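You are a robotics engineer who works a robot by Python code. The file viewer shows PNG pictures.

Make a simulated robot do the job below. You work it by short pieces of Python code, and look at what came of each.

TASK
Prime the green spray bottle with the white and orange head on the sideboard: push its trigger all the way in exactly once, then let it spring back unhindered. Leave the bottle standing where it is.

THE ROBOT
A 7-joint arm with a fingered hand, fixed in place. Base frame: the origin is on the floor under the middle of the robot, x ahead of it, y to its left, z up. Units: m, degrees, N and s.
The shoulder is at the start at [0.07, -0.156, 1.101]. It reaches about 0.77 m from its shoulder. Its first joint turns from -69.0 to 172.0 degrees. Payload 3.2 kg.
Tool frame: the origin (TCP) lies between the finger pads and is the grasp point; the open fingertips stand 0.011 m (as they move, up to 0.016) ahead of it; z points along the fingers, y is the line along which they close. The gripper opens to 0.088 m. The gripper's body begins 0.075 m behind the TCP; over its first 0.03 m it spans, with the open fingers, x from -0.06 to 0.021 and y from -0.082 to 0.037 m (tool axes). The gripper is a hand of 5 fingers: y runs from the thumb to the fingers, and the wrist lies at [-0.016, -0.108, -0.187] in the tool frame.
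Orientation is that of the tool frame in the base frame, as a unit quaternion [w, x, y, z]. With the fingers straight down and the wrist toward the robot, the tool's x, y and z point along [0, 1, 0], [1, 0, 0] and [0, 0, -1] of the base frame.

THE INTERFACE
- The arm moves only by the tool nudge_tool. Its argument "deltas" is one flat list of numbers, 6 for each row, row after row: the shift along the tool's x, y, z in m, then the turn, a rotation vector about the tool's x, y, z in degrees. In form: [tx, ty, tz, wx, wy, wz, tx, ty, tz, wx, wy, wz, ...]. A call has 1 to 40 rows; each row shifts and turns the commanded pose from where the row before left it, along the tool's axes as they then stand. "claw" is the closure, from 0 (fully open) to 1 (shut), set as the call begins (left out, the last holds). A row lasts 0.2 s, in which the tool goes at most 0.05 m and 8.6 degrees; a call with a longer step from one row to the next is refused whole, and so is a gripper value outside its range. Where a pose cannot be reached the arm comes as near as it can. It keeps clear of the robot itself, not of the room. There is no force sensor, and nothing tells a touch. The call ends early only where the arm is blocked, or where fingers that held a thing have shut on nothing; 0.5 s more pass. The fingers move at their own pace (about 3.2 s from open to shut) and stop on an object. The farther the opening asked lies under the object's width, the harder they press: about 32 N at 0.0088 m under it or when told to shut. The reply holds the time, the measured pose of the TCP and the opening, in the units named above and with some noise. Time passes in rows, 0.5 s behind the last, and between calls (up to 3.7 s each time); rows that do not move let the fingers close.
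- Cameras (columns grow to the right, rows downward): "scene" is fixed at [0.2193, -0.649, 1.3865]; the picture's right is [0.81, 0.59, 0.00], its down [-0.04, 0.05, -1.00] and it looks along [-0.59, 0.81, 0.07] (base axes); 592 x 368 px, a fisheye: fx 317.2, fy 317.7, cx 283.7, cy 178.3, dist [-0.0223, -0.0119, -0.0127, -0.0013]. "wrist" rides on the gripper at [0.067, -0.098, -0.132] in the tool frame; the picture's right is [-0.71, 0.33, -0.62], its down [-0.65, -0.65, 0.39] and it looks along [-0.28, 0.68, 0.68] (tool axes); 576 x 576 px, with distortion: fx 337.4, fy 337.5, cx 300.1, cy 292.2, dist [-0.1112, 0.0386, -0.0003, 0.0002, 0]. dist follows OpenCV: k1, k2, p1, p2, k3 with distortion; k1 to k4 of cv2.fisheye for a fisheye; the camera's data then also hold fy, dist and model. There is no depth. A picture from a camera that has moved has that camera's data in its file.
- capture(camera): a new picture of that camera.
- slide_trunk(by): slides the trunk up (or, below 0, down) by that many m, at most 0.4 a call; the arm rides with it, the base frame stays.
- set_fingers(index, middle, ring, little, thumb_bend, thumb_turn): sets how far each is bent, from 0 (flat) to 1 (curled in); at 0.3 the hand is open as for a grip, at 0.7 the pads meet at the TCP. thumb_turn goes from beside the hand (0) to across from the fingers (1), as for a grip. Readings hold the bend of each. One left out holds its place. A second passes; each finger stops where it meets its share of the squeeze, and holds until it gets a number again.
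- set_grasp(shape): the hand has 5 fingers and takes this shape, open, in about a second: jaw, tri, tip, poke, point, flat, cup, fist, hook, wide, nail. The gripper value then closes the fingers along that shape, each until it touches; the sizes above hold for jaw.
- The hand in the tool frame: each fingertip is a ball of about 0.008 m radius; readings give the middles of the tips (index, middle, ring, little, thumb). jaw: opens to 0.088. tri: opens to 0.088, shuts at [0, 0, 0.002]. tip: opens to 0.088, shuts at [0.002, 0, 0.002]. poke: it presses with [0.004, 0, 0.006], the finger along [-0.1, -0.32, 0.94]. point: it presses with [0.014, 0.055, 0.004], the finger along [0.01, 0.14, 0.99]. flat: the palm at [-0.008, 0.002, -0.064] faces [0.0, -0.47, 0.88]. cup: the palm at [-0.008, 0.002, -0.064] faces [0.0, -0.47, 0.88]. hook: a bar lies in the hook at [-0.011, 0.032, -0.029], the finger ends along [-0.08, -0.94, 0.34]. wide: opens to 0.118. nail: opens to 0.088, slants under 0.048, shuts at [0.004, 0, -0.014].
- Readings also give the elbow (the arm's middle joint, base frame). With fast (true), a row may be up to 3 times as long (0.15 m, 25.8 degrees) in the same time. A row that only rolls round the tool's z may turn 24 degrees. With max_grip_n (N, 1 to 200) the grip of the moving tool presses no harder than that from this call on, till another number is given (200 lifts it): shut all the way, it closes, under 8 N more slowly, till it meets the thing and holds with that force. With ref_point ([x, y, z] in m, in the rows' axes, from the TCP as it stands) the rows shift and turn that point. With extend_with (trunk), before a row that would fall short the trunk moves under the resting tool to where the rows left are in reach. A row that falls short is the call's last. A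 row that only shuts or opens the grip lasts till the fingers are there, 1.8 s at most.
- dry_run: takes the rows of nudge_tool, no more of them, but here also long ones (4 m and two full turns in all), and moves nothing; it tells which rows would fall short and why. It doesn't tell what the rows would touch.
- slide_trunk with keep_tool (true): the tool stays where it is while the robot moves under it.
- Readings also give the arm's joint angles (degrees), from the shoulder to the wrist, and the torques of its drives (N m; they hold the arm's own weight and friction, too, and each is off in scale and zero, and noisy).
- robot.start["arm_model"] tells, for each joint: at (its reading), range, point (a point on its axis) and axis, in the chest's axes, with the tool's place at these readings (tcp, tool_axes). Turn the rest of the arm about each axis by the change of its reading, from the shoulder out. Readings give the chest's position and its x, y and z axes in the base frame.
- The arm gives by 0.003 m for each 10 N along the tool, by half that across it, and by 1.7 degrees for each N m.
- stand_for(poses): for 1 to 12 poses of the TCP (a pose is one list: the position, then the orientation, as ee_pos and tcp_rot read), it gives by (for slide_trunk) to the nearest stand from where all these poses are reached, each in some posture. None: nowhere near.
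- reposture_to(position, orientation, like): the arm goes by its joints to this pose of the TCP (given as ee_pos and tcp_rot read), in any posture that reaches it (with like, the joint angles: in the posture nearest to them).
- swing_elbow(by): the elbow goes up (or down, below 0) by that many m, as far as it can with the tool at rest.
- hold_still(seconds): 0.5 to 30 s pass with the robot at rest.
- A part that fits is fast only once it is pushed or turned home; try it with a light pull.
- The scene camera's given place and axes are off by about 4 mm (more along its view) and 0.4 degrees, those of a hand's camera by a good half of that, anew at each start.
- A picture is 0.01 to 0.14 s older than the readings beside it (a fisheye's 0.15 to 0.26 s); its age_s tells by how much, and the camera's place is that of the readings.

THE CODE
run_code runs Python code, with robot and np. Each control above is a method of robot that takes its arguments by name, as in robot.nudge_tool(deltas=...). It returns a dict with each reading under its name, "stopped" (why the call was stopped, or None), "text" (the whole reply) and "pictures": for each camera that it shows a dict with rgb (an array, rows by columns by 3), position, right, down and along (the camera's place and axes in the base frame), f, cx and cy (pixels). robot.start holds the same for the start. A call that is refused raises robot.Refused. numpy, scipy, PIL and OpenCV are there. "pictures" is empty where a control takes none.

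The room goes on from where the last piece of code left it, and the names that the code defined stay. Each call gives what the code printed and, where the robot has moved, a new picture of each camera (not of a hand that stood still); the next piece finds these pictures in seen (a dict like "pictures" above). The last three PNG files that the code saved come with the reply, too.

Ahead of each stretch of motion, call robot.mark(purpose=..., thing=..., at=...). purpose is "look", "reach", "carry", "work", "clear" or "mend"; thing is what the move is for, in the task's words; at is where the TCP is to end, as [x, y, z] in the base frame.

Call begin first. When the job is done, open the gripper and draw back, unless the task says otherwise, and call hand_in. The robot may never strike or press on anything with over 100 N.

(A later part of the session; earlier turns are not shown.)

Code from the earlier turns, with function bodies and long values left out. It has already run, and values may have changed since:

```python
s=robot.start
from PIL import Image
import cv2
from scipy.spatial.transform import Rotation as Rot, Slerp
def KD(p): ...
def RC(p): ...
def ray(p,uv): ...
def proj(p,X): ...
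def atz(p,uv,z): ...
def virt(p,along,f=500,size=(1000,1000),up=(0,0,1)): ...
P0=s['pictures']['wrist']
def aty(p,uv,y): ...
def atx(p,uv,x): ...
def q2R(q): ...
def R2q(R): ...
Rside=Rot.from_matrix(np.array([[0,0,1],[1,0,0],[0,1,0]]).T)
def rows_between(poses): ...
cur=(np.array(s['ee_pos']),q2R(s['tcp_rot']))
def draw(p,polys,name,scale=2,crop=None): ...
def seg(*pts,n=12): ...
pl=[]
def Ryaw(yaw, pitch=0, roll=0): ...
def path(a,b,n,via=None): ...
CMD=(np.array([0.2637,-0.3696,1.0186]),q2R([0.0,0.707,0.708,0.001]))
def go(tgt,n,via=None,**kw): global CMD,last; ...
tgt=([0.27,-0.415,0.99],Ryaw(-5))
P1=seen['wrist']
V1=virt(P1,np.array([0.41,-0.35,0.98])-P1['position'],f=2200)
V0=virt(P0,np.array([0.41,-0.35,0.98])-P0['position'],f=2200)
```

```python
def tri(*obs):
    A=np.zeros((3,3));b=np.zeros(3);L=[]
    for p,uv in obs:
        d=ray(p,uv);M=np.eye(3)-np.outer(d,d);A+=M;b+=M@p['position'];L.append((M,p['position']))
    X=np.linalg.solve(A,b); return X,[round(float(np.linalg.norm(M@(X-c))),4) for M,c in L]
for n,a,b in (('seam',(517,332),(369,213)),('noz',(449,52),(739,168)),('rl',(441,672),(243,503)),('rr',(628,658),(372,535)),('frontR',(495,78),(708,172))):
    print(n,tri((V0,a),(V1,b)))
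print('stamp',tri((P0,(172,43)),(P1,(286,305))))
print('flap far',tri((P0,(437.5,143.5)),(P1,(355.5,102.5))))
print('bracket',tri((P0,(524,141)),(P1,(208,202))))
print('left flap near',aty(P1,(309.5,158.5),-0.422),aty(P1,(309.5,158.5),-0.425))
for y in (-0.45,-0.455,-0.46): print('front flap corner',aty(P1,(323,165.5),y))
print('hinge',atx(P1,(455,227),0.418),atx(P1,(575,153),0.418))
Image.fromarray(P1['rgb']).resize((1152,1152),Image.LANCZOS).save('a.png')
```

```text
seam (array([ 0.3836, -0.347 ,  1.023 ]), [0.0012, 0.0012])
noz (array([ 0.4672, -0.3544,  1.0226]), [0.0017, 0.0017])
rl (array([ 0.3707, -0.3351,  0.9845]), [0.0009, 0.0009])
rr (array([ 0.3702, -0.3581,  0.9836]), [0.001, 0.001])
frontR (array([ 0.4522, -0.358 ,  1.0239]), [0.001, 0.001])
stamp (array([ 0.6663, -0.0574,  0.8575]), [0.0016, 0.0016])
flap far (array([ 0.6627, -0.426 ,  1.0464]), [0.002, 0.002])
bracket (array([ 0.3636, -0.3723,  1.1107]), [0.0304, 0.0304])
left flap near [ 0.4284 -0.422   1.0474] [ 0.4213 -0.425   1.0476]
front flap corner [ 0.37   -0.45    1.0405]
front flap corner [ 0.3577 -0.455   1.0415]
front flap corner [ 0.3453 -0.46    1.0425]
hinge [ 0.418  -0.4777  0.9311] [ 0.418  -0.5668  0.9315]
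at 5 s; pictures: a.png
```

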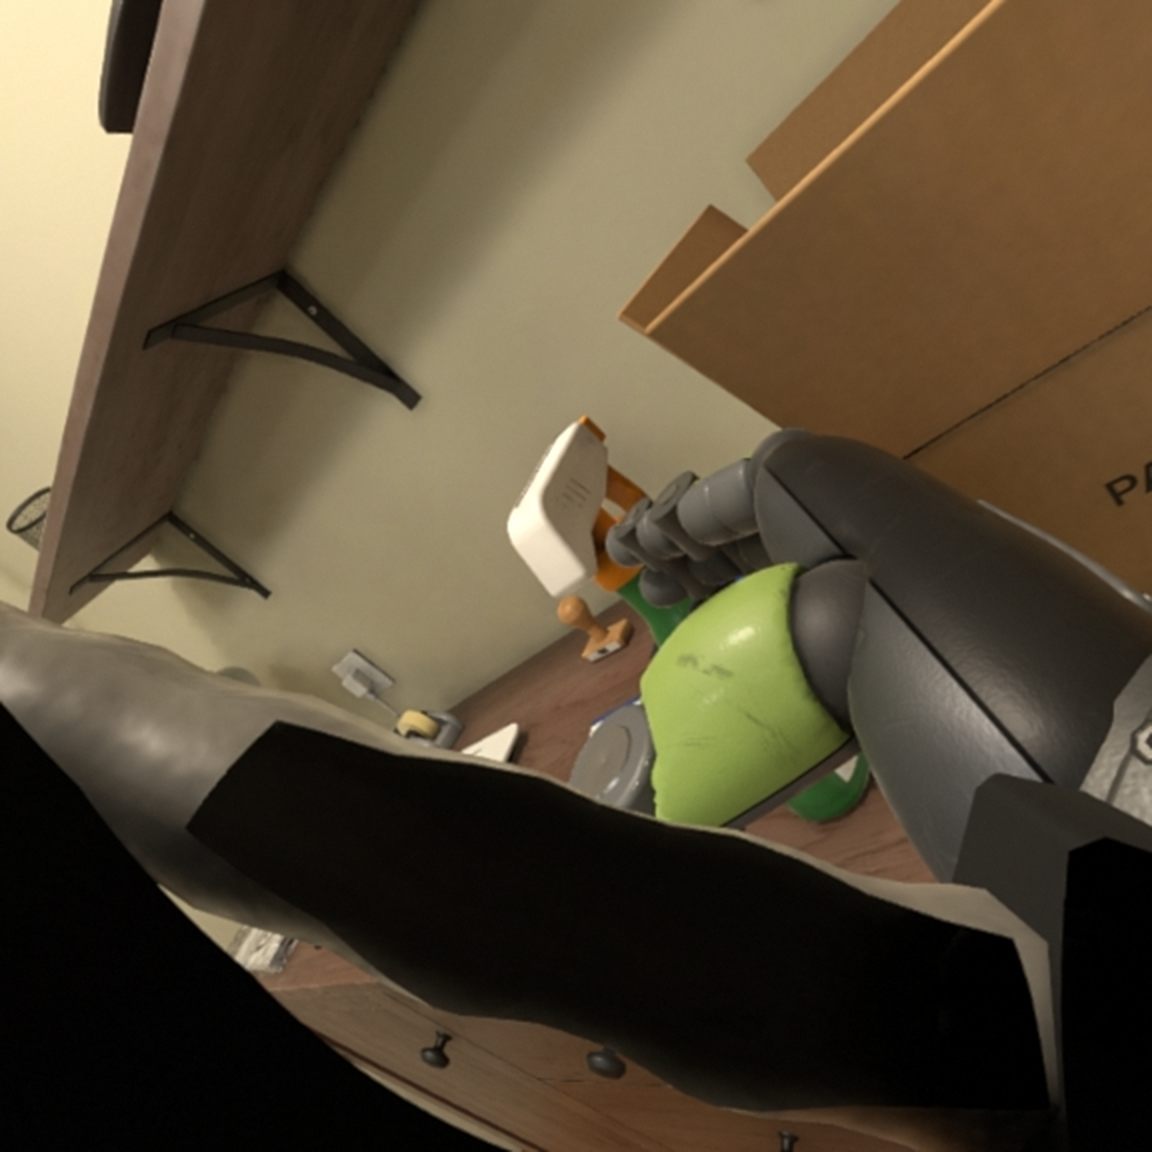

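```python
# camera in the tool frame
R0=q2R(s['tcp_rot']); p0=np.array(s['ee_pos'])
def intool(p,pos,R):
    q=dict(p); q['position']=R.inv().apply(p['position']-pos)
    for k in('right','down','along'): q[k]=R.inv().apply(p[k])
    return q
T0=intool(P0,p0,R0); print(T0['position'],T0['along'])
T1=intool(P1,np.array(last['ee_pos']),q2R(last['tcp_rot'])); print(T1['position'],T1['along'])
def ortho(p,o,eu,ev,ur,vr,name,ppm=6000,step=0.01):
    us=np.arange(ur[0],ur[1],1/ppm); vs=np.arange(vr[1],vr[0],-1/ppm)
    U,V=np.meshgrid(us,vs); X=np.array(o,float)+U[...,None]*np.array(eu,float)+V[...,None]*np.array(ev,float)
    c=(X.reshape(-1,3)-p['position'])@RC(p); x=c[:,0]/c[:,2]; y=c[:,1]/c[:,2]; r2=x*x+y*y
    k1,k2,p1,p2,k3=p['dist']; sc=1+k1*r2+k2*r2*r2
    u=(x*sc+2*p1*x*y+p2*(r2+2*x*x))*p['f']+p['cx']; v=(y*sc+p1*(r2+2*y*y)+2*p2*x*y)*p['fy']+p['cy']
    im=cv2.remap(p['rgb'],u.reshape(U.shape).astype(np.float32),v.reshape(U.shape).astype(np.float32),cv2.INTER_CUBIC)
    im=(255*(im/255.)**0.75).astype(np.uint8); ov=im.copy()
    for a in np.arange(np.ceil(ur[0]/step),ur[1]/step)*step:
        c_=int(round((a-ur[0])*ppm)); cv2.line(ov,(c_,0),(c_,im.shape[0]),(0,255,255),1)
    for a in np.arange(np.ceil(vr[0]/step),vr[1]/step)*step:
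        r_=int(round((vr[1]-a)*ppm)); cv2.line(ov,(0,r_),(im.shape[1],r_),(0,255,255),1)
    im=cv2.addWeighted(im,0.7,ov,0.3,0)
    for a in np.arange(np.ceil(ur[0]/step),ur[1]/step)*step:
        cv2.putText(im,'%.2f'%a,(int((a-ur[0])*ppm)+2,12),0,0.4,(255,255,0),1)
    for a in np.arange(np.ceil(vr[0]/step),vr[1]/step)*step:
        cv2.putText(im,'%.2f'%a,(2,int((vr[1]-a)*ppm)-2),0,0.4,(255,255,0),1)
    if name: Image.fromarray(im).save(name)
    return im
ortho(T0,(0.018,0,0),(0,1,0),(0,0,1),(-0.09,0.09),(-0.13,0.03),'a.png')
ortho(T0,(0.010,0,0),(0,1,0),(0,0,1),(-0.09,0.09),(-0.13,0.03),'b.png')
ortho(P1,(0,-0.347,0),(1,0,0),(0,0,1),(0.33,0.50),(0.89,1.05),'c.png')
print(proj(T0,s['fingertips']))
```

```text
[ 0.0685 -0.0958 -0.1307] [-0.2797  0.6789  0.6789]
[ 0.065  -0.0982 -0.1311] [-0.2783  0.6808  0.6776]
[[315.4544 280.3027]
 [333.7306 301.9901]
 [355.6011 318.2338]
 [397.2534 330.9686]
 [252.2682 451.4178]]
at 5 s; pictures: a.png, b.png, c.png
```

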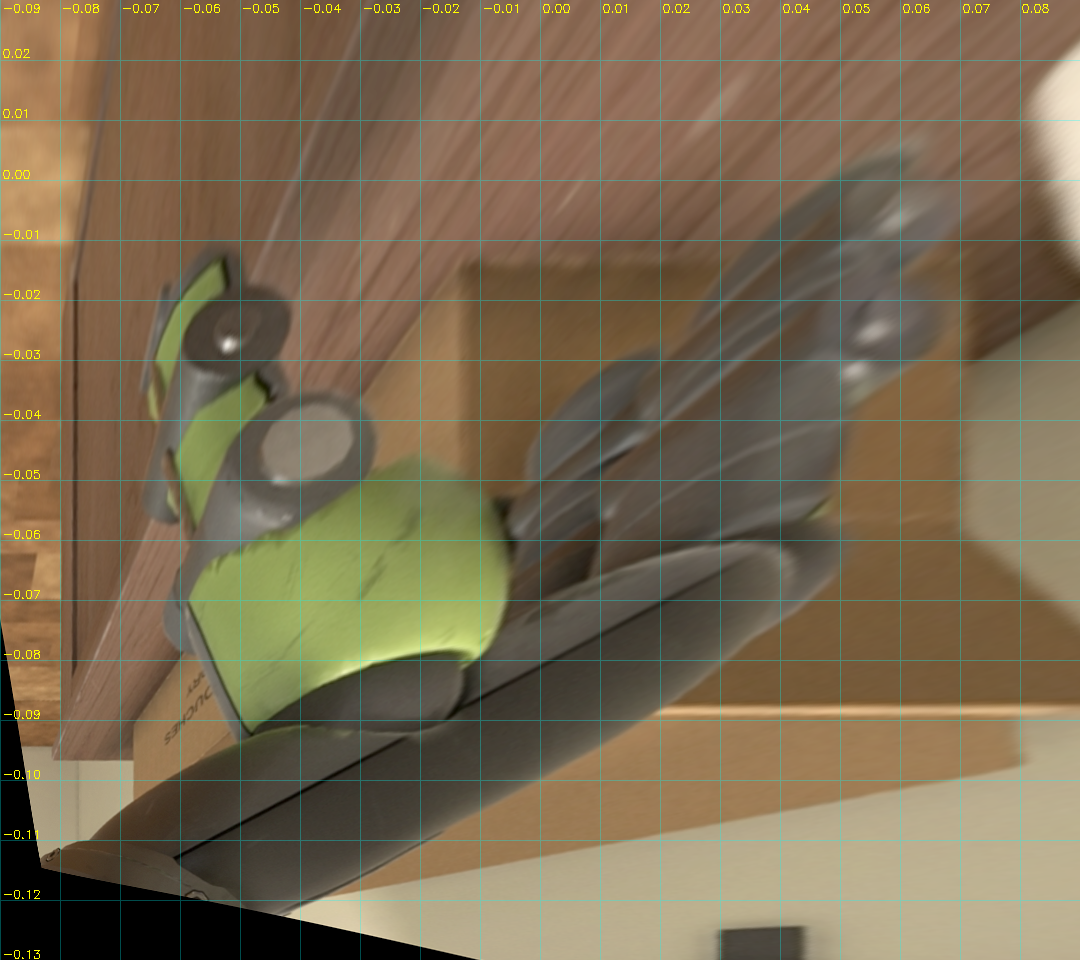

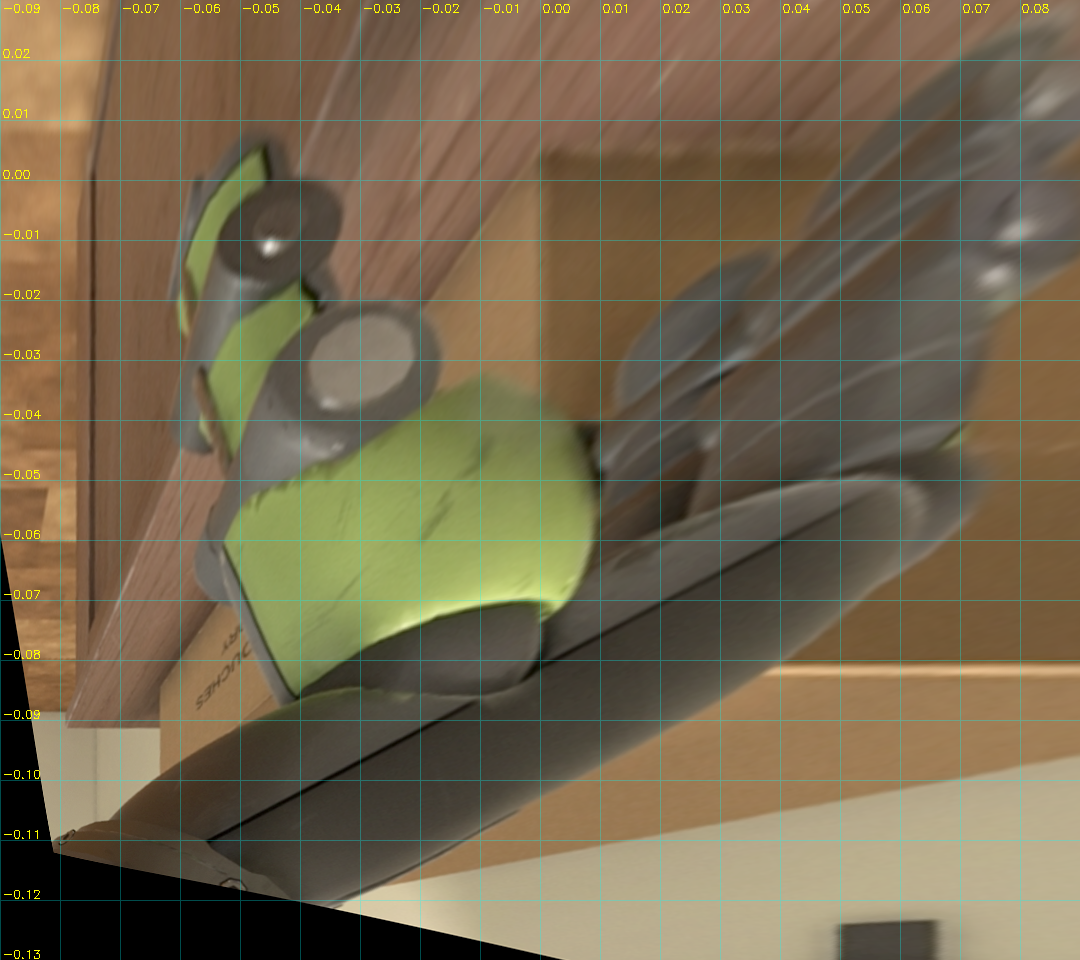

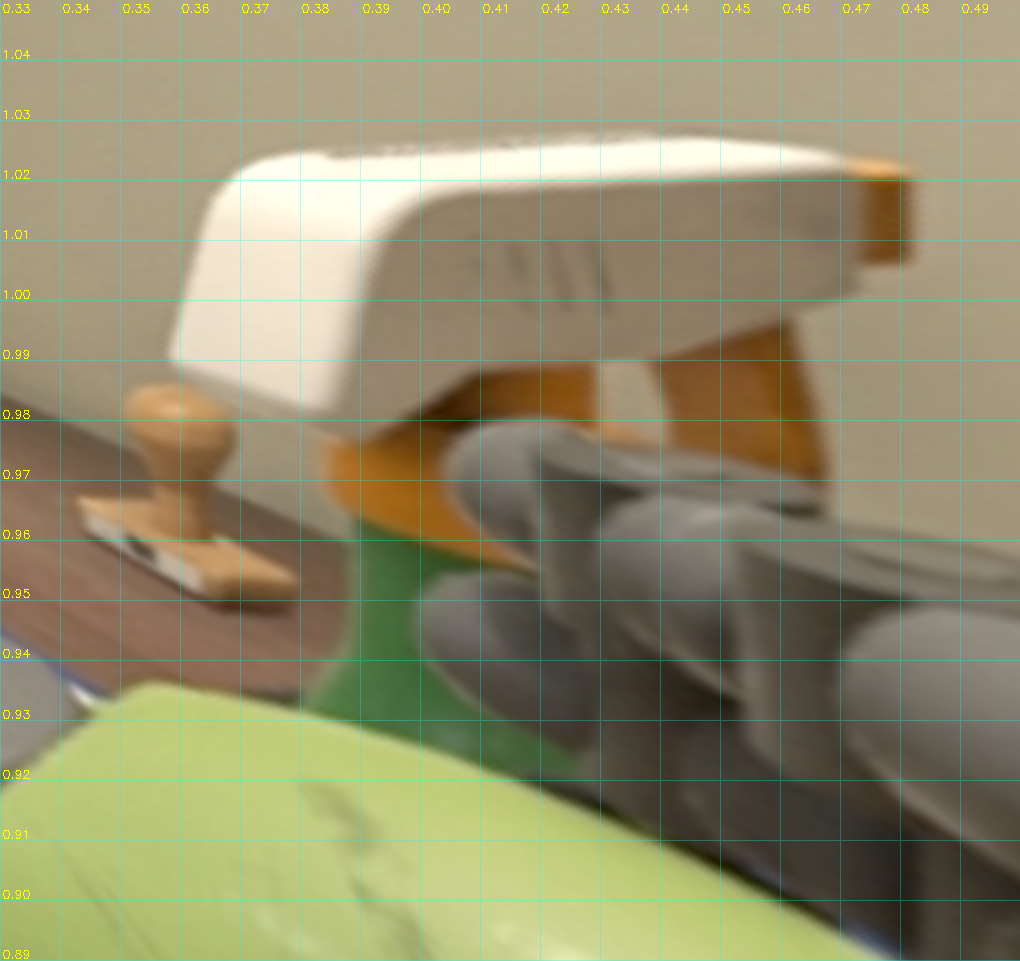

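```python
from scipy.optimize import least_squares
AM=s['arm_model']; at=np.array(AM['at']); pts=np.array(AM['point']); axs=np.array(AM['axis']); rng=np.array(AM['range'])
def fk(q,cz=1.1007):
    R=Rot.identity(); t=np.zeros(3); J=[]
    for i in range(7):
        J.append(R.apply(pts[i])+t)
        Ri=Rot.from_rotvec(axs[i]/np.linalg.norm(axs[i])*np.radians(q[i]-at[i]))
        t=t+R.apply(pts[i]-Ri.apply(pts[i])); R=R*Ri
    c=np.array([0,-0.0013,cz])
    return R.apply(AM['tcp'])+t+c, R*Rot.from_matrix(np.array(AM['tool_axes']).T), np.array(J)+c
q1=np.array(last['joint angles']); print(fk(q1)[0],R2q(fk(q1)[1]),fk(q1)[2])
def ik(p,R,q0,ez,cz=1.1007):
    def f(q):
        a,b,J=fk(q,cz); return np.r_[(a-p)*10,(b.inv()*R).as_rotvec(),(J[3,2]-ez)]
    r=least_squares(f,q0); return r.x,r.cost
for name,p,R in (('now',CMD[0],CMD[1]),('next',[0.30,-0.43,0.97],Ryaw(-15)),('grasp',[0.42,-0.345,0.965],Ryaw(-12))):
    for cz in (1.1007,1.0):
        q=q1.copy()
        for de in (0.1,0.05,0,-0.05,-0.1,-0.15,-0.2):
            q,c=ik(np.array(p),R,q,cz+de,cz); print(name,cz,de,np.round(q),fk(q,cz)[2][3],round(c,5))
```

```text
[ 0.2688 -0.4111  0.9927] [np.float64(-0.47684077798141267), np.float64(0.52151571260094), np.float64(0.47872886403870984), np.float64(0.5210210252001559)] [[ 0.0699 -0.09    1.1011]
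 [ 0.0699 -0.1556  1.1012]
 [ 0.0869 -0.2185  1.1373]
 [ 0.1267 -0.3794  1.1971]
 [ 0.137  -0.4606  1.1383]
 [ 0.1452 -0.5878  0.9768]
 [ 0.1819 -0.5469  0.9768]]
now 1.1007 0.1 [ 162.   60.  -70.   80. -122.  112.  122.] [ 0.11   -0.3845  1.1935] 3e-05
now 1.1007 0.05 [ 231.   64.  -99.   80. -154.   95.  141.] [ 0.0022 -0.3911  1.1507] 0.0
now 1.1007 0 [ 265.   60. -112.   80. -172.   91.  154.] [-0.0343 -0.3829  1.1007] 0.0
now 1.1007 -0.05 [ 288.   54. -117.   80. -188.   91.  166.] [-0.0473 -0.3706  1.0507] 0.0
now 1.1007 -0.1 [ 307.   47. -118.   80. -204.   95.  177.] [-0.0424 -0.3551  1.0007] 0.0
now 1.1007 -0.15 [ 326.   40. -115.   80. -221.  102.  188.] [-0.016  -0.3359  0.9507] 0.0
now 1.1007 -0.2 [ 360.   30. -104.   80. -251.  122.  203.] [ 0.078  -0.3048  0.9007] 0.0
now 1.0 0.1 [125.  37. -78.  86. -84. 146. 124.] [ 0.2232 -0.3262  1.1   ] 0.0
now 1.0 0.05 [106.  34. -82.  86. -60. 158. 133.] [ 0.2536 -0.3178  1.05  ] 0.0
now 1.0 0 [ 90.  33. -85.  86. -21. 165. 160.] [ 0.2643 -0.3129  1.    ] 0.0
now 1.0 -0.05 [ 75.  32. -89.  86.  34. 164. 201.] [ 0.2594 -0.3107  0.95  ] 0.0
now 1.0 -0.1 [ 59.  32. -93.  86.  69. 155. 222.] [ 0.2377 -0.3114  0.9   ] 0.0
now 1.0 -0.15 [ 37.  34. -98.  86.  92. 140. 227.] [ 0.1872 -0.3172  0.85  ] 0.0
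now 1.0 -0.2 [   8.   38. -103.   86.  114.  120.  221.] [ 0.1004 -0.3304  0.8243] 0.0003
next 1.1007 0.1 [ 160.   62.  -67.   81. -113.  105.  122.] [ 0.1119 -0.3874  1.1849] 0.00013
next 1.1007 0.05 [116.  49. -59.  80. -82. 128. 119.] [ 0.2068 -0.3589  1.1507] 0.0
next 1.1007 0 [ 94.  40. -62.  80. -57. 142. 126.] [ 0.2443 -0.3348  1.1007] 0.0
next 1.1007 -0.05 [ 78.  34. -66.  80. -27. 150. 142.] [ 0.2554 -0.3155  1.0507] 0.0
next 1.1007 -0.1 [ 63.  29. -73.  80.  10. 152. 165.] [ 0.2479 -0.2996  1.0007] 0.0
next 1.1007 -0.15 [ 46.  25. -81.  80.  46. 146. 187.] [ 0.2199 -0.2874  0.9507] 0.0
next 1.1007 -0.2 [ 21.  24. -94.  80.  82. 128. 199.] [ 0.1474 -0.2834  0.9007] 0.0
next 1.0 0.1 [125.  37. -75.  88. -76. 137. 129.] [ 0.2224 -0.3269  1.1   ] 0.0
next 1.0 0.05 [107.  33. -78.  88. -52. 149. 139.] [ 0.2557 -0.3154  1.05  ] 0.0
next 1.0 0 [ 91.  31. -82.  88. -21. 156. 158.] [ 0.2684 -0.3076  1.    ] 0.0
next 1.0 -0.05 [ 76.  30. -85.  88.  16. 156. 185.] [ 0.2657 -0.3026  0.95  ] 0.0
next 1.0 -0.1 [ 60.  29. -90.  88.  49. 150. 206.] [ 0.2471 -0.3006  0.9   ] 0.0
next 1.0 -0.15 [ 41.  30. -95.  88.  76. 137. 217.] [ 0.2049 -0.3028  0.85  ] 0.0
next 1.0 -0.2 [   7.   34. -102.   88.  106.  113.  216.] [ 0.0993 -0.3176  0.8123] 8e-05
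grasp 1.1007 0.1 [138.  49. -39.  89. -99.  95. 119.] [ 0.187  -0.3545  1.1974] 1e-05
grasp 1.1007 0.05 [108.  24. -51.  89. -62. 123. 124.] [ 0.282  -0.2784  1.1507] 0.0
grasp 1.1007 0 [ 93.  15. -60.  89. -38. 134. 135.] [ 0.3039 -0.2437  1.1007] 0.0
grasp 1.1007 -0.05 [ 80.   9. -69.  89. -13. 139. 151.] [ 0.306  -0.2207  1.0507] 0.0
grasp 1.1007 -0.1 [ 67.   5. -80.  89.  14. 139. 168.] [ 0.2932 -0.2064  1.0007] 0.0
grasp 1.1007 -0.15 [ 52.   4. -91.  89.  41. 133. 184.] [ 0.2642 -0.2017  0.9507] 0.0
grasp 1.1007 -0.2 [  33.    7. -106.   89.   68.  120.  196.] [ 0.2078 -0.2131  0.9007] 0.0
grasp 1.0 0.1 [118.  14. -65.  97. -58. 129. 137.] [ 0.2825 -0.2419  1.1   ] 0.0
grasp 1.0 0.05 [104.   9. -72.  97. -37. 138. 148.] [ 0.3063 -0.2205  1.05  ] 0.0
grasp 1.0 0 [ 91.   6. -80.  97. -13. 143. 164.] [ 0.3143 -0.2083  1.    ] 0.0
grasp 1.0 -0.05 [ 78.   5. -88.  97.  13. 143. 181.] [ 0.3101 -0.2034  0.95  ] 0.0
grasp 1.0 -0.1 [ 65.   5. -97.  97.  37. 138. 197.] [ 0.2933 -0.2059  0.9   ] 0.0
grasp 1.0 -0.15 [  50.    8. -106.   97.   59.  128.  209.] [ 0.2595 -0.2184  0.85  ] 0.0
grasp 1.0 -0.2 [  25.   19. -120.   97.   87.  107.  216.] [ 0.1775 -0.2593  0.8   ] 0.0
at 5 s; pictures: none, as the robot has not moved
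```

```python
tgt=([0.315,-0.408,0.963],Ryaw(-22))
print(robot.dry_run(deltas=rows_between(path(CMD,tgt,6)))['text'])
robot.mark(purpose="reach",thing="green spray bottle",at=tgt[0])
r=go(tgt,6)
```

```text
every row is in reach
fingertips at the last pose, as now bent (base frame): [[0.361, -0.426, 0.972], [0.364, -0.424, 0.953], [0.362, -0.427, 0.935], [0.351, -0.443, 0.919], [0.267, -0.385, 0.964]]
time_s: 6.3
ee_pos: [0.3151, -0.406, 0.9643]
tcp_rot: [-0.396, 0.588, 0.397, 0.583]
opening: 0.0877
shape: jaw
bend: [0.3, 0.3, 0.3, 0.3, 0.3, 0.98]
fingertips: [[0.0096, 0.0504, -0.0009], [-0.0101, 0.0518, 0.003], [-0.0275, 0.051, -0.0005], [-0.0444, 0.0464, -0.0197], [0.0003, -0.0523, 0.0023]]
joint angles: [156.0, 55.0, -66.9, 94.6, -104.5, 101.8, 114.6]
joint torques: [4.11, -10.04, -0.18, -2.45, 0.65, 1.1, -0.14]
elbow: [0.1304, -0.3731, 1.2054]
joints allow a turn about the tool's z of: [60.0, -50.0]
trunk travel left (down, up): [-0.727, 0.113]
chest position: [0.0, -0.0014, 1.1002]
chest axes: [[1.0, 0.0, 0.0], [0.0, 1.0, 0.002], [0.0, -0.002, 1.0]]
at 6 s; pictures: scene, wrist
```

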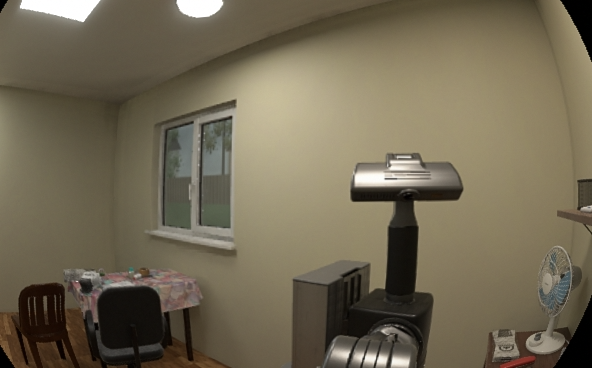

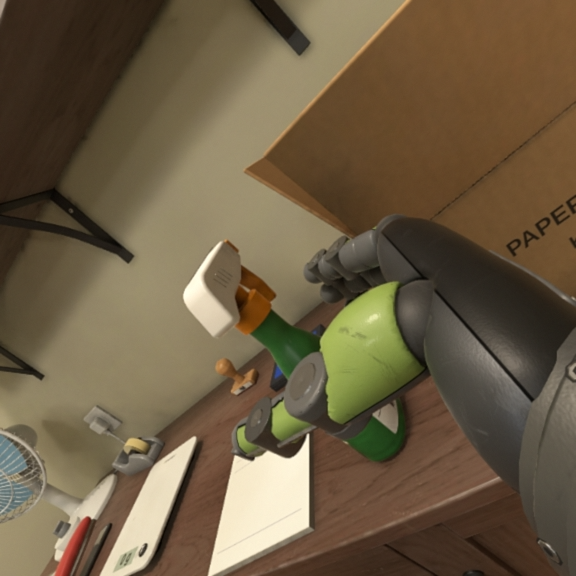

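```python
def avg(n=8):
    rs=[robot.capture(camera='wrist') for i in range(n)]
    ps=[r['pictures']['wrist'] for r in rs]
    q=dict(ps[0]); q['rgb']=np.mean([p['rgb'] for p in ps],0).round().astype(np.uint8)
    for k in('position','right','down','along'): q[k]=np.mean([p[k] for p in ps],0)
    print('cam sd',np.std([p['position'] for p in ps],0),np.std([p['along'] for p in ps],0))
    if 'ee_pos' in rs[0]:
        q['pos']=np.mean([r['ee_pos'] for r in rs],0); q['R']=Rot.concatenate([q2R(r['tcp_rot']) for r in rs]).mean()
        print('ee',q['pos'],np.std([r['ee_pos'] for r in rs],0))
    q['text']=rs[-1]['text']
    return q
P2=avg(); print(P2['text']); print(P2['position'],seen['wrist']['position'])
V2=virt(P2,np.array([0.41,-0.35,0.97])-P2['position'],f=2200); Image.fromarray((255*(V2['rgb']/255.)**0.75).astype(np.uint8)).save('a.png')
ortho(P2,(0,-0.347,0),(1,0,0),(0,0,1),(0.33,0.50),(0.89,1.05),'b.png')
Image.fromarray(virt(P2,P2['along'],f=500)['rgb']).save('c.png')
```

```text
cam sd [0. 0. 0.] [0. 0. 0.]
taken
[ 0.1755 -0.4913  1.0323] [ 0.1755 -0.4913  1.0323]
at 6 s; pictures: a.png, b.png, c.png
```

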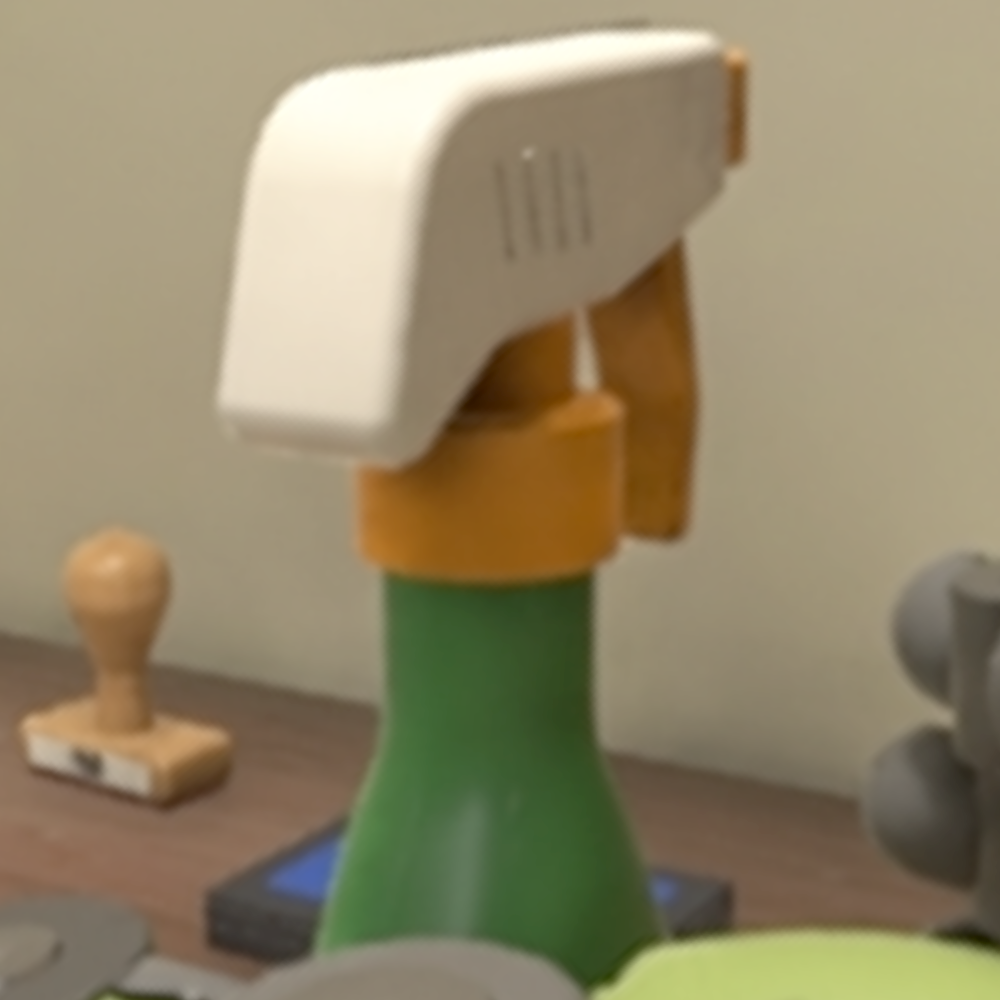

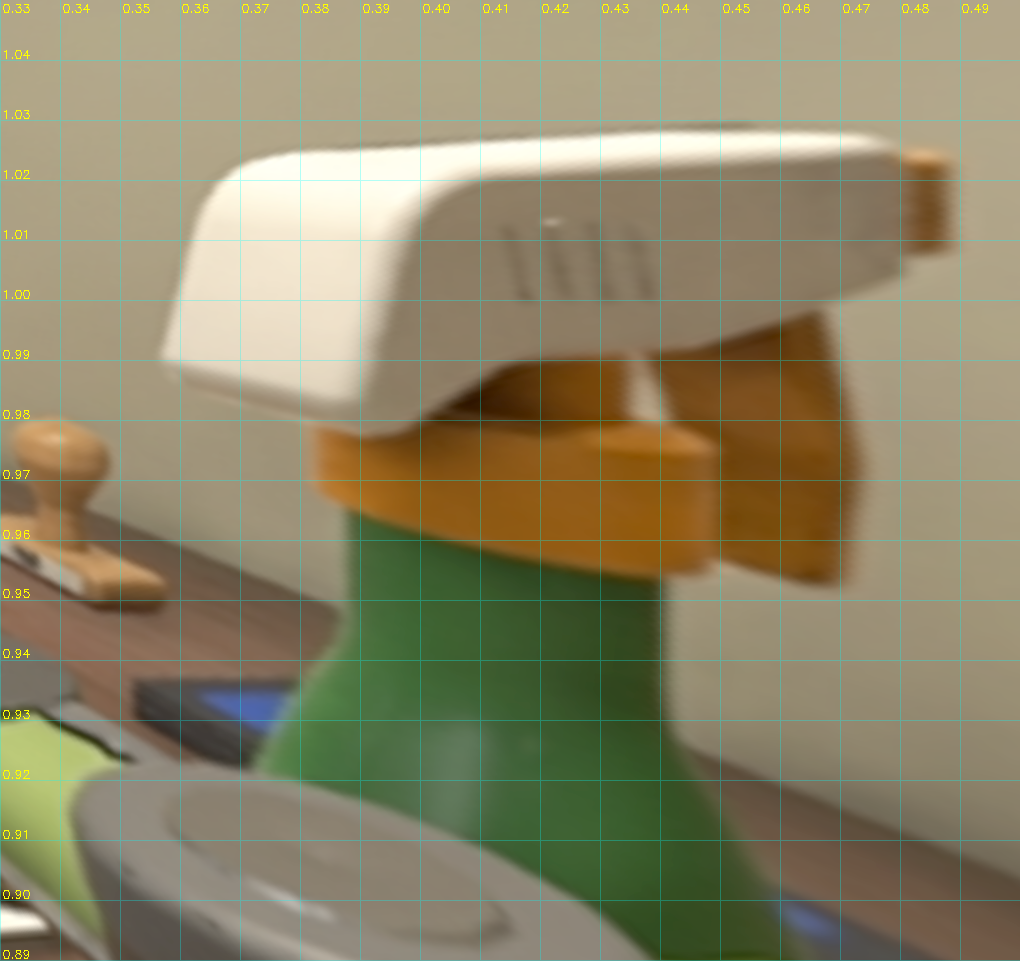

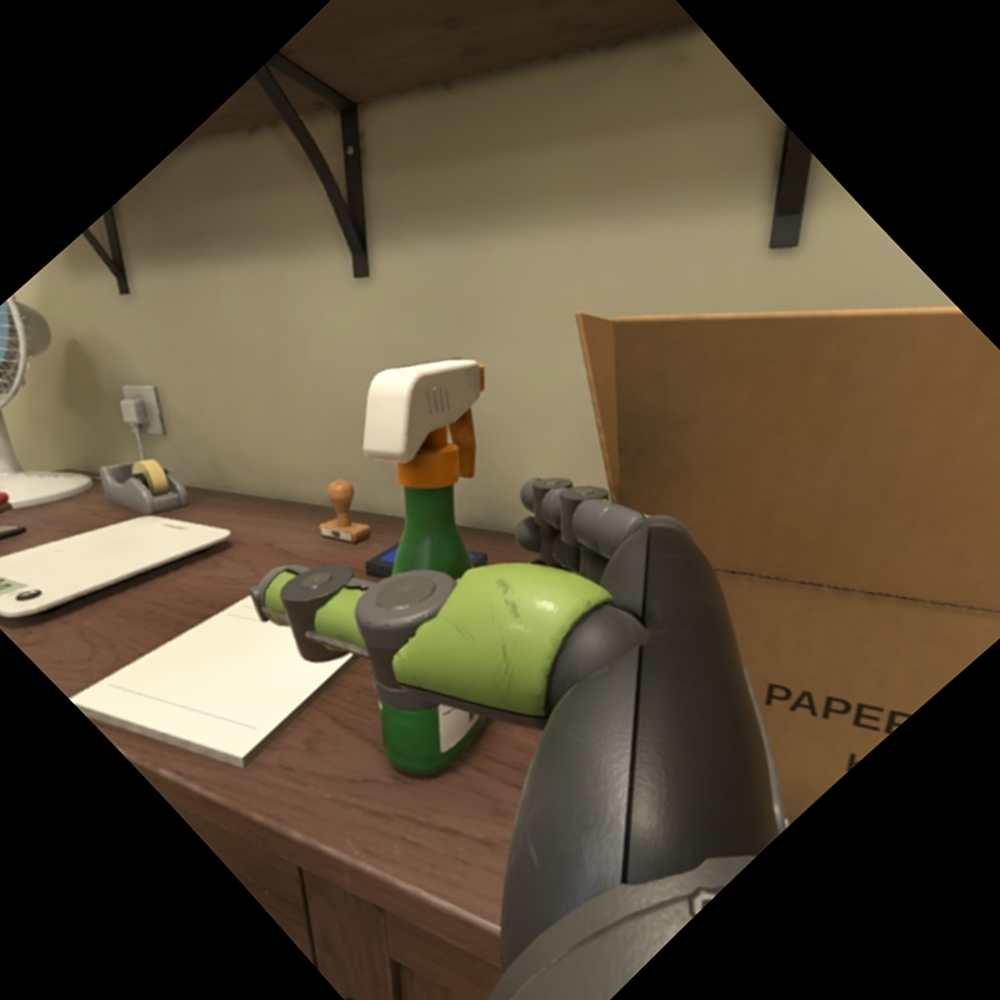

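```python
def axis2(*obs):
    A=[];b=[]
    for p,uv in obs:
        d=ray(p,uv); n=np.array([-d[1],d[0]]); n/=np.linalg.norm(n); A.append(n); b.append(n@p['position'][:2])
    return np.linalg.lstsq(np.array(A),np.array(b),rcond=None)[0]
ax=axis2((V0,(477.5,700)),(V2,(489,640))); print('axis',ax)
def off(p,uv):
    d=ray(p,uv); n=np.array([-d[1],d[0]]); L=np.linalg.norm(n); n/=L
    t=((ax-p['position'][:2])@d[:2])/L**2
    return round(float(n@(ax-p['position'][:2])),4), round(float(p['position'][2]+t*d[2]),4)
print('neck',off(V2,(384,640)),off(V2,(594,640)),off(V1,(394,690)),off(V0,(385,700)),off(V0,(570,700)))
print('collar',off(V2,(360,555)),off(V2,(620,555)),off(V2,(622,405)),off(V1,(372,600)),off(V0,(351,560)))
print('shoulder',[off(V2,u) for u in((596,735),(625,820),(662,930),(382,750),(317,940))])
for n,a,b,c in (('noz',(449,52),(739,168),(746,48)),('rl',(441,672),(243,503),(222,422)),('rr',(628,658),(372,535),(385,445)),('seam',(517,332),(369,213),(365,66))):
    print(n,tri((V0,a),(V1,b),(V2,c)))
print('vent',tri((V1,(571,358)),(V2,(590,244))), aty(V2,(590,244),-0.359), aty(V1,(571,358),-0.359))
for y in (-0.353,-0.355):
    print(y,'front',[aty(V2,u,y) for u in((683,245),(698,400),(688,535))],[aty(V1,u,y) for u in((675,335),(690,490))])
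for y in (-0.341,-0.339):
    print(y,'rear',[aty(V2,u,y) for u in((588,310),(600,385))],[aty(V1,u,y) for u in((592,403),(604,480))])
print('head underside',[aty(V2,u,-0.359) for u in((400,467),(440,435),(500,345),(610,298),(683,240),(724,198))])
print('left flap near',tri((P1,(309.5,158.5)),(P2,(245,171.5))))
print('front flap',tri((P1,(323,165.5)),(P2,(264,158.5))))
print('hinge',atx(P2,(432,218),0.418),atx(P2,(575,101),0.418))
# fingertips overlay
R2=q2R(last['tcp_rot']); p2=np.array(last['ee_pos']); T2=intool(P2,p2,R2); print(T2['position'],T2['along'])
def ball(p,c,r=0.008):
    d=c-p['position']; d/=np.linalg.norm(d); a=np.cross(d,[0.1,0.2,1]); a/=np.linalg.norm(a); b=np.cross(d,a); t=np.linspace(0,2*np.pi,40)
    return c+r*(np.outer(np.cos(t),a)+np.outer(np.sin(t),b))
draw(P2,[(ball(P2,p2+R2.apply(t)),(255,0,0)) for t in last['fingertips']],'a.png',4,(200,220,420,480))
```

```text
axis [ 0.4121 -0.3471]
neck (-0.0137, 0.9507) (0.0137, 0.9506) (-0.0149, 0.9499) (-0.0135, 0.9443) (0.0135, 0.944)
collar (-0.0167, 0.9622) (0.017, 0.9622) (0.017, 0.9819) (-0.018, 0.9641) (-0.0175, 0.9699)
shoulder [(0.0141, 0.9376), (0.0181, 0.9258), (0.0233, 0.9105), (-0.0142, 0.9355), (-0.0232, 0.9091)]
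noz (array([ 0.467 , -0.355 ,  1.0237]), [0.0028, 0.0005, 0.0023])
rl (array([ 0.3711, -0.3354,  0.9846]), [0.0012, 0.0006, 0.0008])
rr (array([ 0.3704, -0.3584,  0.9841]), [0.0016, 0.0005, 0.0011])
seam (array([ 0.3835, -0.3474,  1.0238]), [0.0019, 0.0006, 0.0014])
vent (array([ 0.4046, -0.3659,  1.0038]), [0.0003, 0.0003]) [ 0.4168 -0.359   1.0025] [ 0.4149 -0.359   1.0013]
-0.353 front [array([ 0.4551, -0.353 ,  0.9985]), array([ 0.4609, -0.353 ,  0.9754]), array([ 0.4585, -0.353 ,  0.9556])] [array([ 0.4525, -0.353 ,  0.9988]), array([ 0.4581, -0.353 ,  0.9725])]
-0.355 front [array([ 0.451, -0.355,  0.999]), array([ 0.4568, -0.355 ,  0.9762]), array([ 0.4544, -0.355 ,  0.9567])] [array([ 0.4493, -0.355 ,  0.9995]), array([ 0.4548, -0.355 ,  0.9734])]
-0.341 rear [array([ 0.4493, -0.341 ,  0.9891]), array([ 0.4531, -0.341 ,  0.9777])] [array([ 0.447 , -0.341 ,  0.9873]), array([ 0.4508, -0.341 ,  0.9739])]
-0.339 rear [array([ 0.4529, -0.339 ,  0.9885]), array([ 0.4568, -0.339 ,  0.977 ])] [array([ 0.45  , -0.339 ,  0.9866]), array([ 0.4538, -0.339 ,  0.973 ])]
head underside [array([ 0.3736, -0.359 ,  0.9819]), array([ 0.3819, -0.359 ,  0.9841]), array([ 0.3951, -0.359 ,  0.9927]), array([ 0.4223, -0.359 ,  0.9951]), array([ 0.4429, -0.359 ,  1.0006]), array([ 0.4555, -0.359 ,  1.0053])]
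left flap near (array([ 0.4106, -0.4295,  1.0481]), [0.0001, 0.0001])
front flap (array([ 0.3555, -0.4559,  1.0417]), [0.0001, 0.0001])
hinge [ 0.418  -0.5016  0.9325] [ 0.418  -0.6128  0.9331]
[ 0.0669 -0.0982 -0.1315] [-0.2774  0.6818  0.677 ]
at 6 s; pictures: a.png
```

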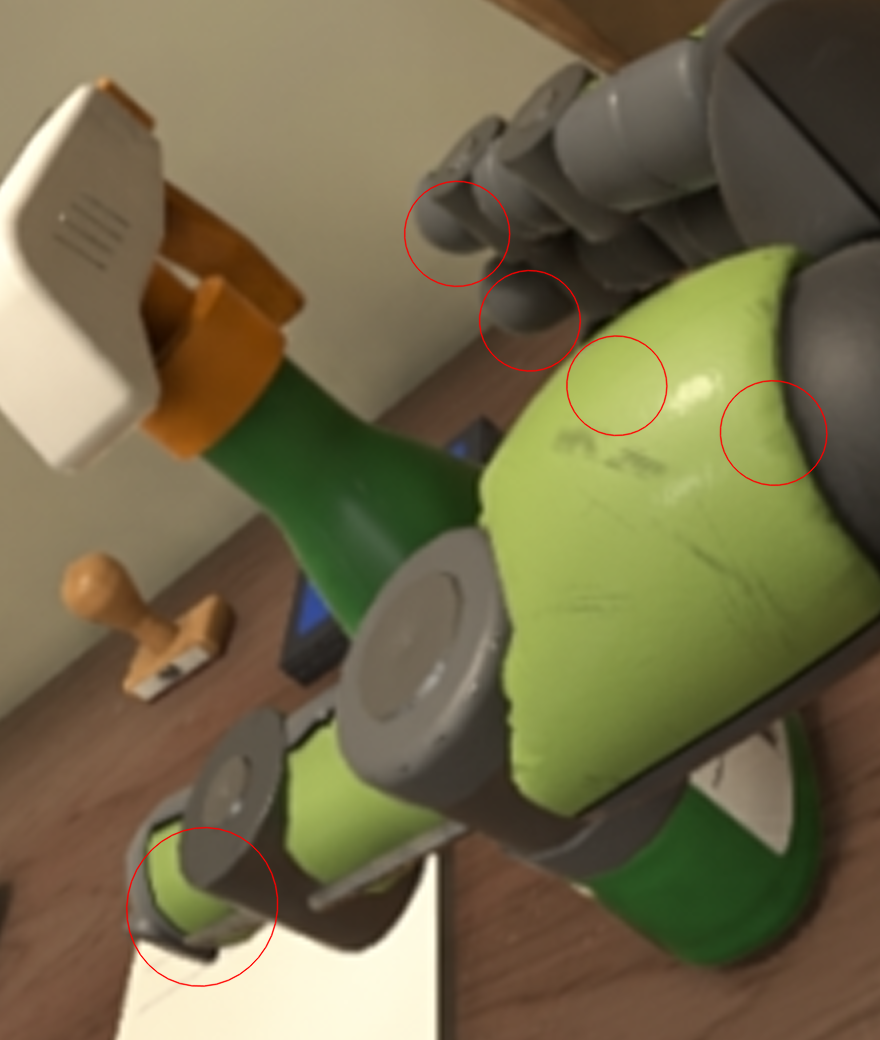

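```python
def tiles(items,name,half=16,sc=9,cols=4):
    ims=[]
    for lab,p,(u,v) in items:
        M=np.array([[1/sc,0,u-half],[0,1/sc,v-half]])
        t=cv2.warpAffine(p['rgb'],M,(2*half*sc,2*half*sc),flags=cv2.INTER_CUBIC|cv2.WARP_INVERSE_MAP)
        t=(255*(t/255.)**0.8).astype(np.uint8)
        c=half*sc; cv2.drawMarker(t,(c,c),(255,0,0),cv2.MARKER_CROSS,14,1)
        cv2.putText(t,'%s %.1f,%.1f'%(lab,u,v),(3,14),0,0.45,(0,255,255),1); ims.append(t)
    while len(ims)%cols: ims.append(np.zeros_like(ims[0]))
    Image.fromarray(np.vstack([np.hstack(ims[i:i+cols]) for i in range(0,len(ims),cols)])).save(name)
tiles([('pad3',P0,(115,288)),('pad3',P2,(310,528)),('knob',P0,(172,43)),('knob',P2,(223,366)),
       ('brk',P0,(520,135)),('brk',P2,(301,55)),('brk2',P0,(527,146)),('brk2',P2,(311,44)),
       ('knob',P1,(286,305)),('brkB',P1,(207,203)),('brkB',P2,(129,262)),('stampc',P0,(167,91))],'a.png')
tiles([('stampc',P1,(296,331)),('stampc',P2,(236,396)),('idx',P2,(314,272)),('mid',P2,(332,293)),
       ('idx',P0,(314,272)),('mid',P0,(332,293)),('th',P2,(244,443)),('th',P0,(244,443))],'b.png')
```

```text
at 6 s; pictures: a.png, b.png
```

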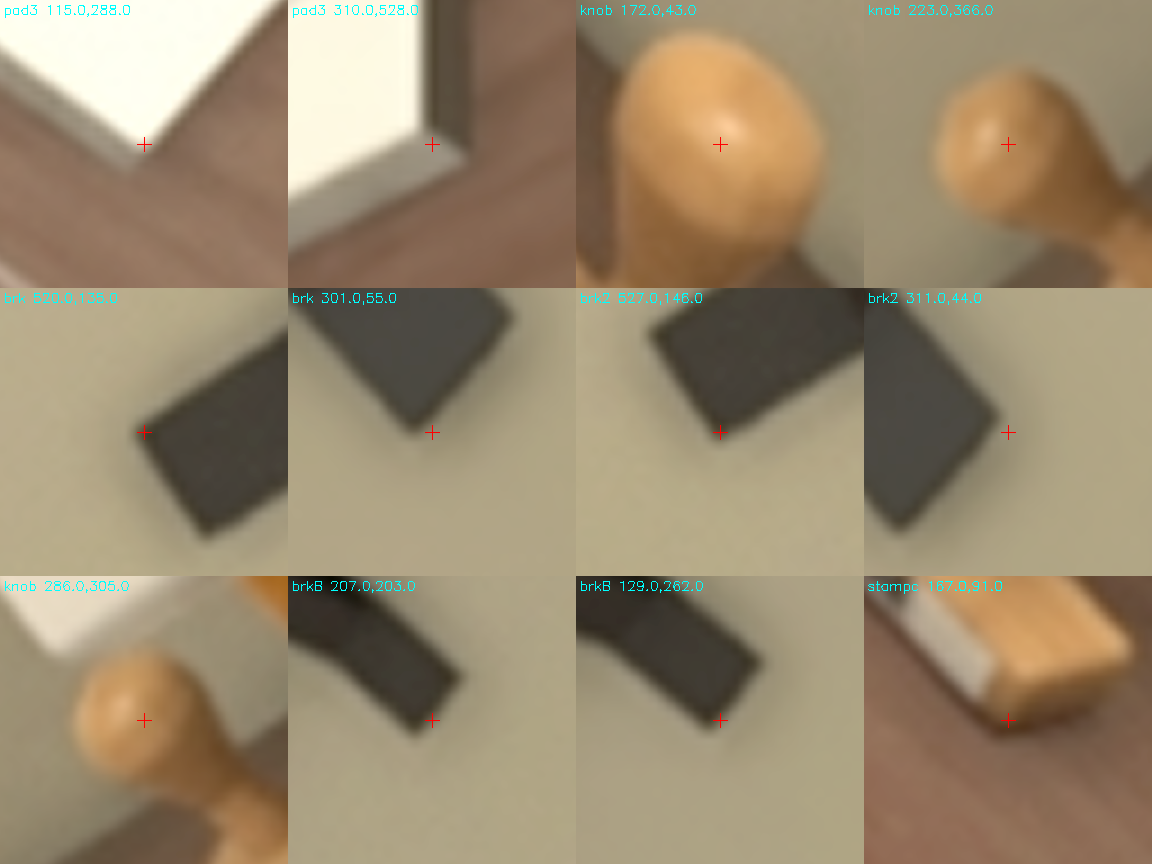

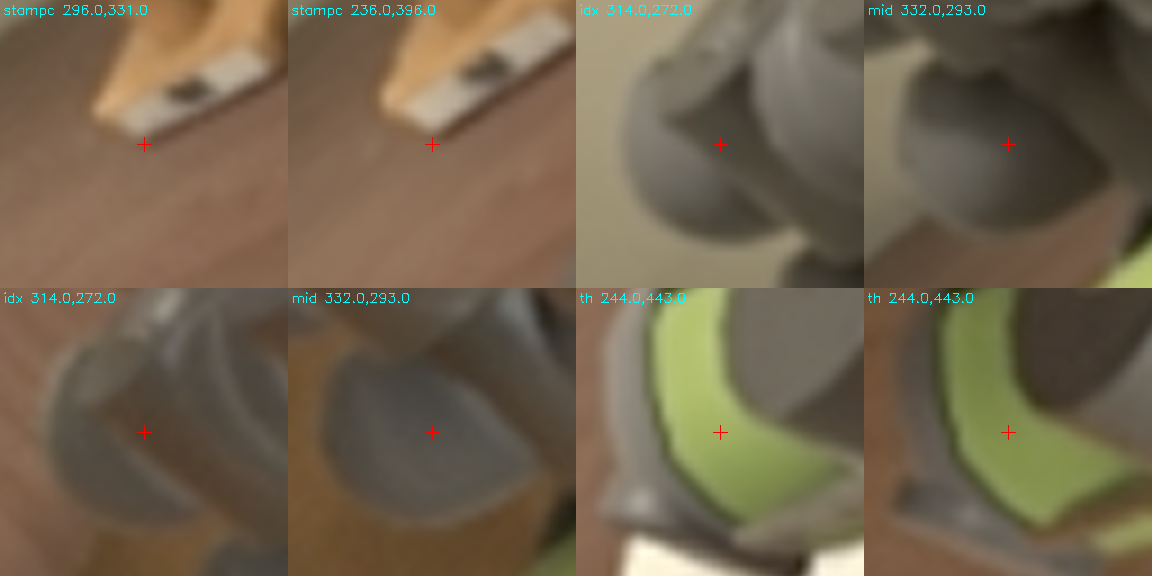

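```python
def topx(V,P,uv): return proj(P,V['position']+ray(V,uv))
VS=[P0,P1,P2]
OB={'pad3t':[(0,(115.3,287.6)),(2,(308.8,526.3))],'pad3b':[(0,(113.2,291.3)),(2,(314,529.7))],
 'knob':[(0,(171.8,42.8)),(1,(285.5,304.4)),(2,(222.8,365.7))],
 'brk':[(0,(518.8,135)),(2,(298.8,55.6))],'brk2':[(0,(527,147.2)),(2,(310.2,42.3))],
 'brkB':[(1,(205.2,205)),(2,(128,263.5))],'brkB2':[(1,(210.5,198.3)),(2,(133.9,255.6))],
 'flapfar':[(0,(437.8,143)),(1,(355,102))],'flapnear':[(1,(309,158.5)),(2,(245,171.5))],'fflap':[(1,(323,165.5)),(2,(264,158.5))]}
for n,a,b,c in (('noz',(449,52),(739,168),(746,48)),('rl',(441,672),(243,503),(222,422)),('rr',(628,658),(372,535),(385,445)),('seam',(517,332),(369,213),(365,66))):
    OB[n]=[(0,topx(V0,P0,a)),(1,topx(V1,P1,b)),(2,topx(V2,P2,c))]
def adj(p,d):
    q=dict(p); Rc=RC(p); q['position']=p['position']+Rc@d[:3]; M=Rc@Rot.from_rotvec(d[3:]).as_matrix()
    q['right'],q['down'],q['along']=M.T; return q
names=list(OB); X0=np.array([tri(*[(VS[i],uv) for i,uv in OB[n]])[0] for n in names])
TN=dict(T2); TN['position']=np.array([0.067,-0.098,-0.132])
def ba(usef):
    def f(x):
        m=x[:6]; e=x[6:24].reshape(3,6); X=x[24:].reshape(-1,3); r=[m[:3]/0.0023,m[3:]/0.004,(e[:,:3]/0.001).ravel(),(e[:,3:]/0.002).ravel()]
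        C=[adj(VS[i],m+e[i]) for i in range(3)]
        for n,Xn in zip(names,X):
            for i,uv in OB[n]: r.append((proj(C[i],Xn)-uv)/0.7)
        if usef:
            t=adj(TN,m); r.append((proj(t,s['fingertips'][0])-(314.5,271.7))/1.5); r.append((proj(t,s['fingertips'][1])-(331.2,292))/1.5)
        return np.concatenate(r)
    r=least_squares(f,np.r_[np.zeros(24),X0.ravel()],x_scale=1e-3)
    print('cost',r.cost,'mount',r.x[:3],np.degrees(r.x[3:6])); print(r.x[6:24].reshape(3,6))
    for n,Xn,x0 in zip(names,r.x[24:].reshape(-1,3),X0): print(' ',n,Xn,Xn-x0)
    print(proj(adj(TN,r.x[:6]),s['fingertips'])); return r.x
xa=ba(False); xb=ba(True)
```

```text
cost 4.689809108048334 mount [0.     0.0026 0.0011] [-0.2308  0.1135  0.083 ]
[[-0.0001  0.0007 -0.0007 -0.0006  0.0002  0.0007]
 [ 0.0001 -0.0002 -0.      0.0004 -0.     -0.    ]
 [-0.     -0.      0.001  -0.0008  0.0003 -0.0003]]
  pad3t [ 0.3321 -0.261   0.8054] [-0.0053 -0.0043  0.0036]
  pad3b [ 0.3311 -0.2614  0.799 ] [-0.0052 -0.0042  0.0038]
  knob [ 0.6536 -0.0673  0.8606] [-0.0117 -0.0081  0.0003]
  brk [ 0.7515 -0.5184  1.1207] [-0.0162  0.0019 -0.0046]
  brk2 [ 0.7508 -0.5419  1.1209] [-0.0164  0.0026 -0.0046]
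  brkB [ 0.7545 -0.0347  1.1201] [ 0.0051  0.0071 -0.0045]
  brkB2 [ 0.749  -0.0629  1.1195] [ 0.0054  0.0071 -0.0044]
  flapfar [ 0.6498 -0.4273  1.0453] [-0.0131 -0.0014 -0.0019]
  flapnear [ 0.4125 -0.4263  1.0449] [ 0.0024  0.0032 -0.0033]
  fflap [ 0.3572 -0.453   1.0386] [ 0.0017  0.0029 -0.0031]
  noz [ 0.4597 -0.3571  1.0216] [-0.0073 -0.002  -0.0021]
  rl [ 0.3658 -0.3379  0.9834] [-0.0052 -0.0025 -0.0012]
  rr [ 0.3648 -0.3606  0.9831] [-0.0056 -0.0022 -0.001 ]
  seam [ 0.3782 -0.3496  1.0218] [-0.0053 -0.0022 -0.002 ]
[[312.6685 272.8758]
 [330.9523 294.8093]
 [352.7661 311.0903]
 [394.1841 323.4776]
 [248.7727 440.2619]]
cost 5.48006043129985 mount [-0.0006  0.0036  0.0007] [-0.2608  0.091   0.0854]
[[-0.0001  0.0006 -0.0006 -0.0005  0.0002  0.0006]
 [ 0.     -0.0001  0.      0.0003 -0.     -0.    ]
 [ 0.     -0.0001  0.0008 -0.0007  0.0003 -0.0002]]
  pad3t [ 0.3302 -0.2612  0.8064] [-0.0072 -0.0045  0.0046]
  pad3b [ 0.3292 -0.2617  0.8   ] [-0.0071 -0.0045  0.0048]
  knob [ 0.6496 -0.0688  0.8615] [-0.0157 -0.0096  0.0012]
  brk [ 0.747  -0.5172  1.12  ] [-0.0207  0.0031 -0.0053]
  brk2 [ 0.7463 -0.5405  1.1202] [-0.0209  0.0039 -0.0053]
  brkB [ 0.7505 -0.0359  1.1195] [ 0.001   0.0059 -0.005 ]
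  brkB2 [ 0.7451 -0.0639  1.119 ] [ 0.0015  0.0061 -0.0049]
  flapfar [ 0.6463 -0.4268  1.0451] [-0.0166 -0.001  -0.0021]
  flapnear [ 0.4111 -0.4256  1.0447] [ 0.0009  0.0039 -0.0035]
  fflap [ 0.3558 -0.4523  1.0385] [ 0.0004  0.0036 -0.0033]
  noz [ 0.4573 -0.3569  1.0215] [-0.0097 -0.0018 -0.0022]
  rl [ 0.3638 -0.3379  0.9836] [-0.0072 -0.0025 -0.0011]
  rr [ 0.3628 -0.3604  0.9832] [-0.0075 -0.002  -0.0009]
  seam [ 0.3762 -0.3495  1.0217] [-0.0073 -0.002  -0.002 ]
[[313.6908 271.0929]
 [331.9047 293.0551]
 [353.6719 309.3248]
 [395.0488 321.6168]
 [250.3238 437.4318]]
at 6 s; pictures: none, as the robot has not moved
```

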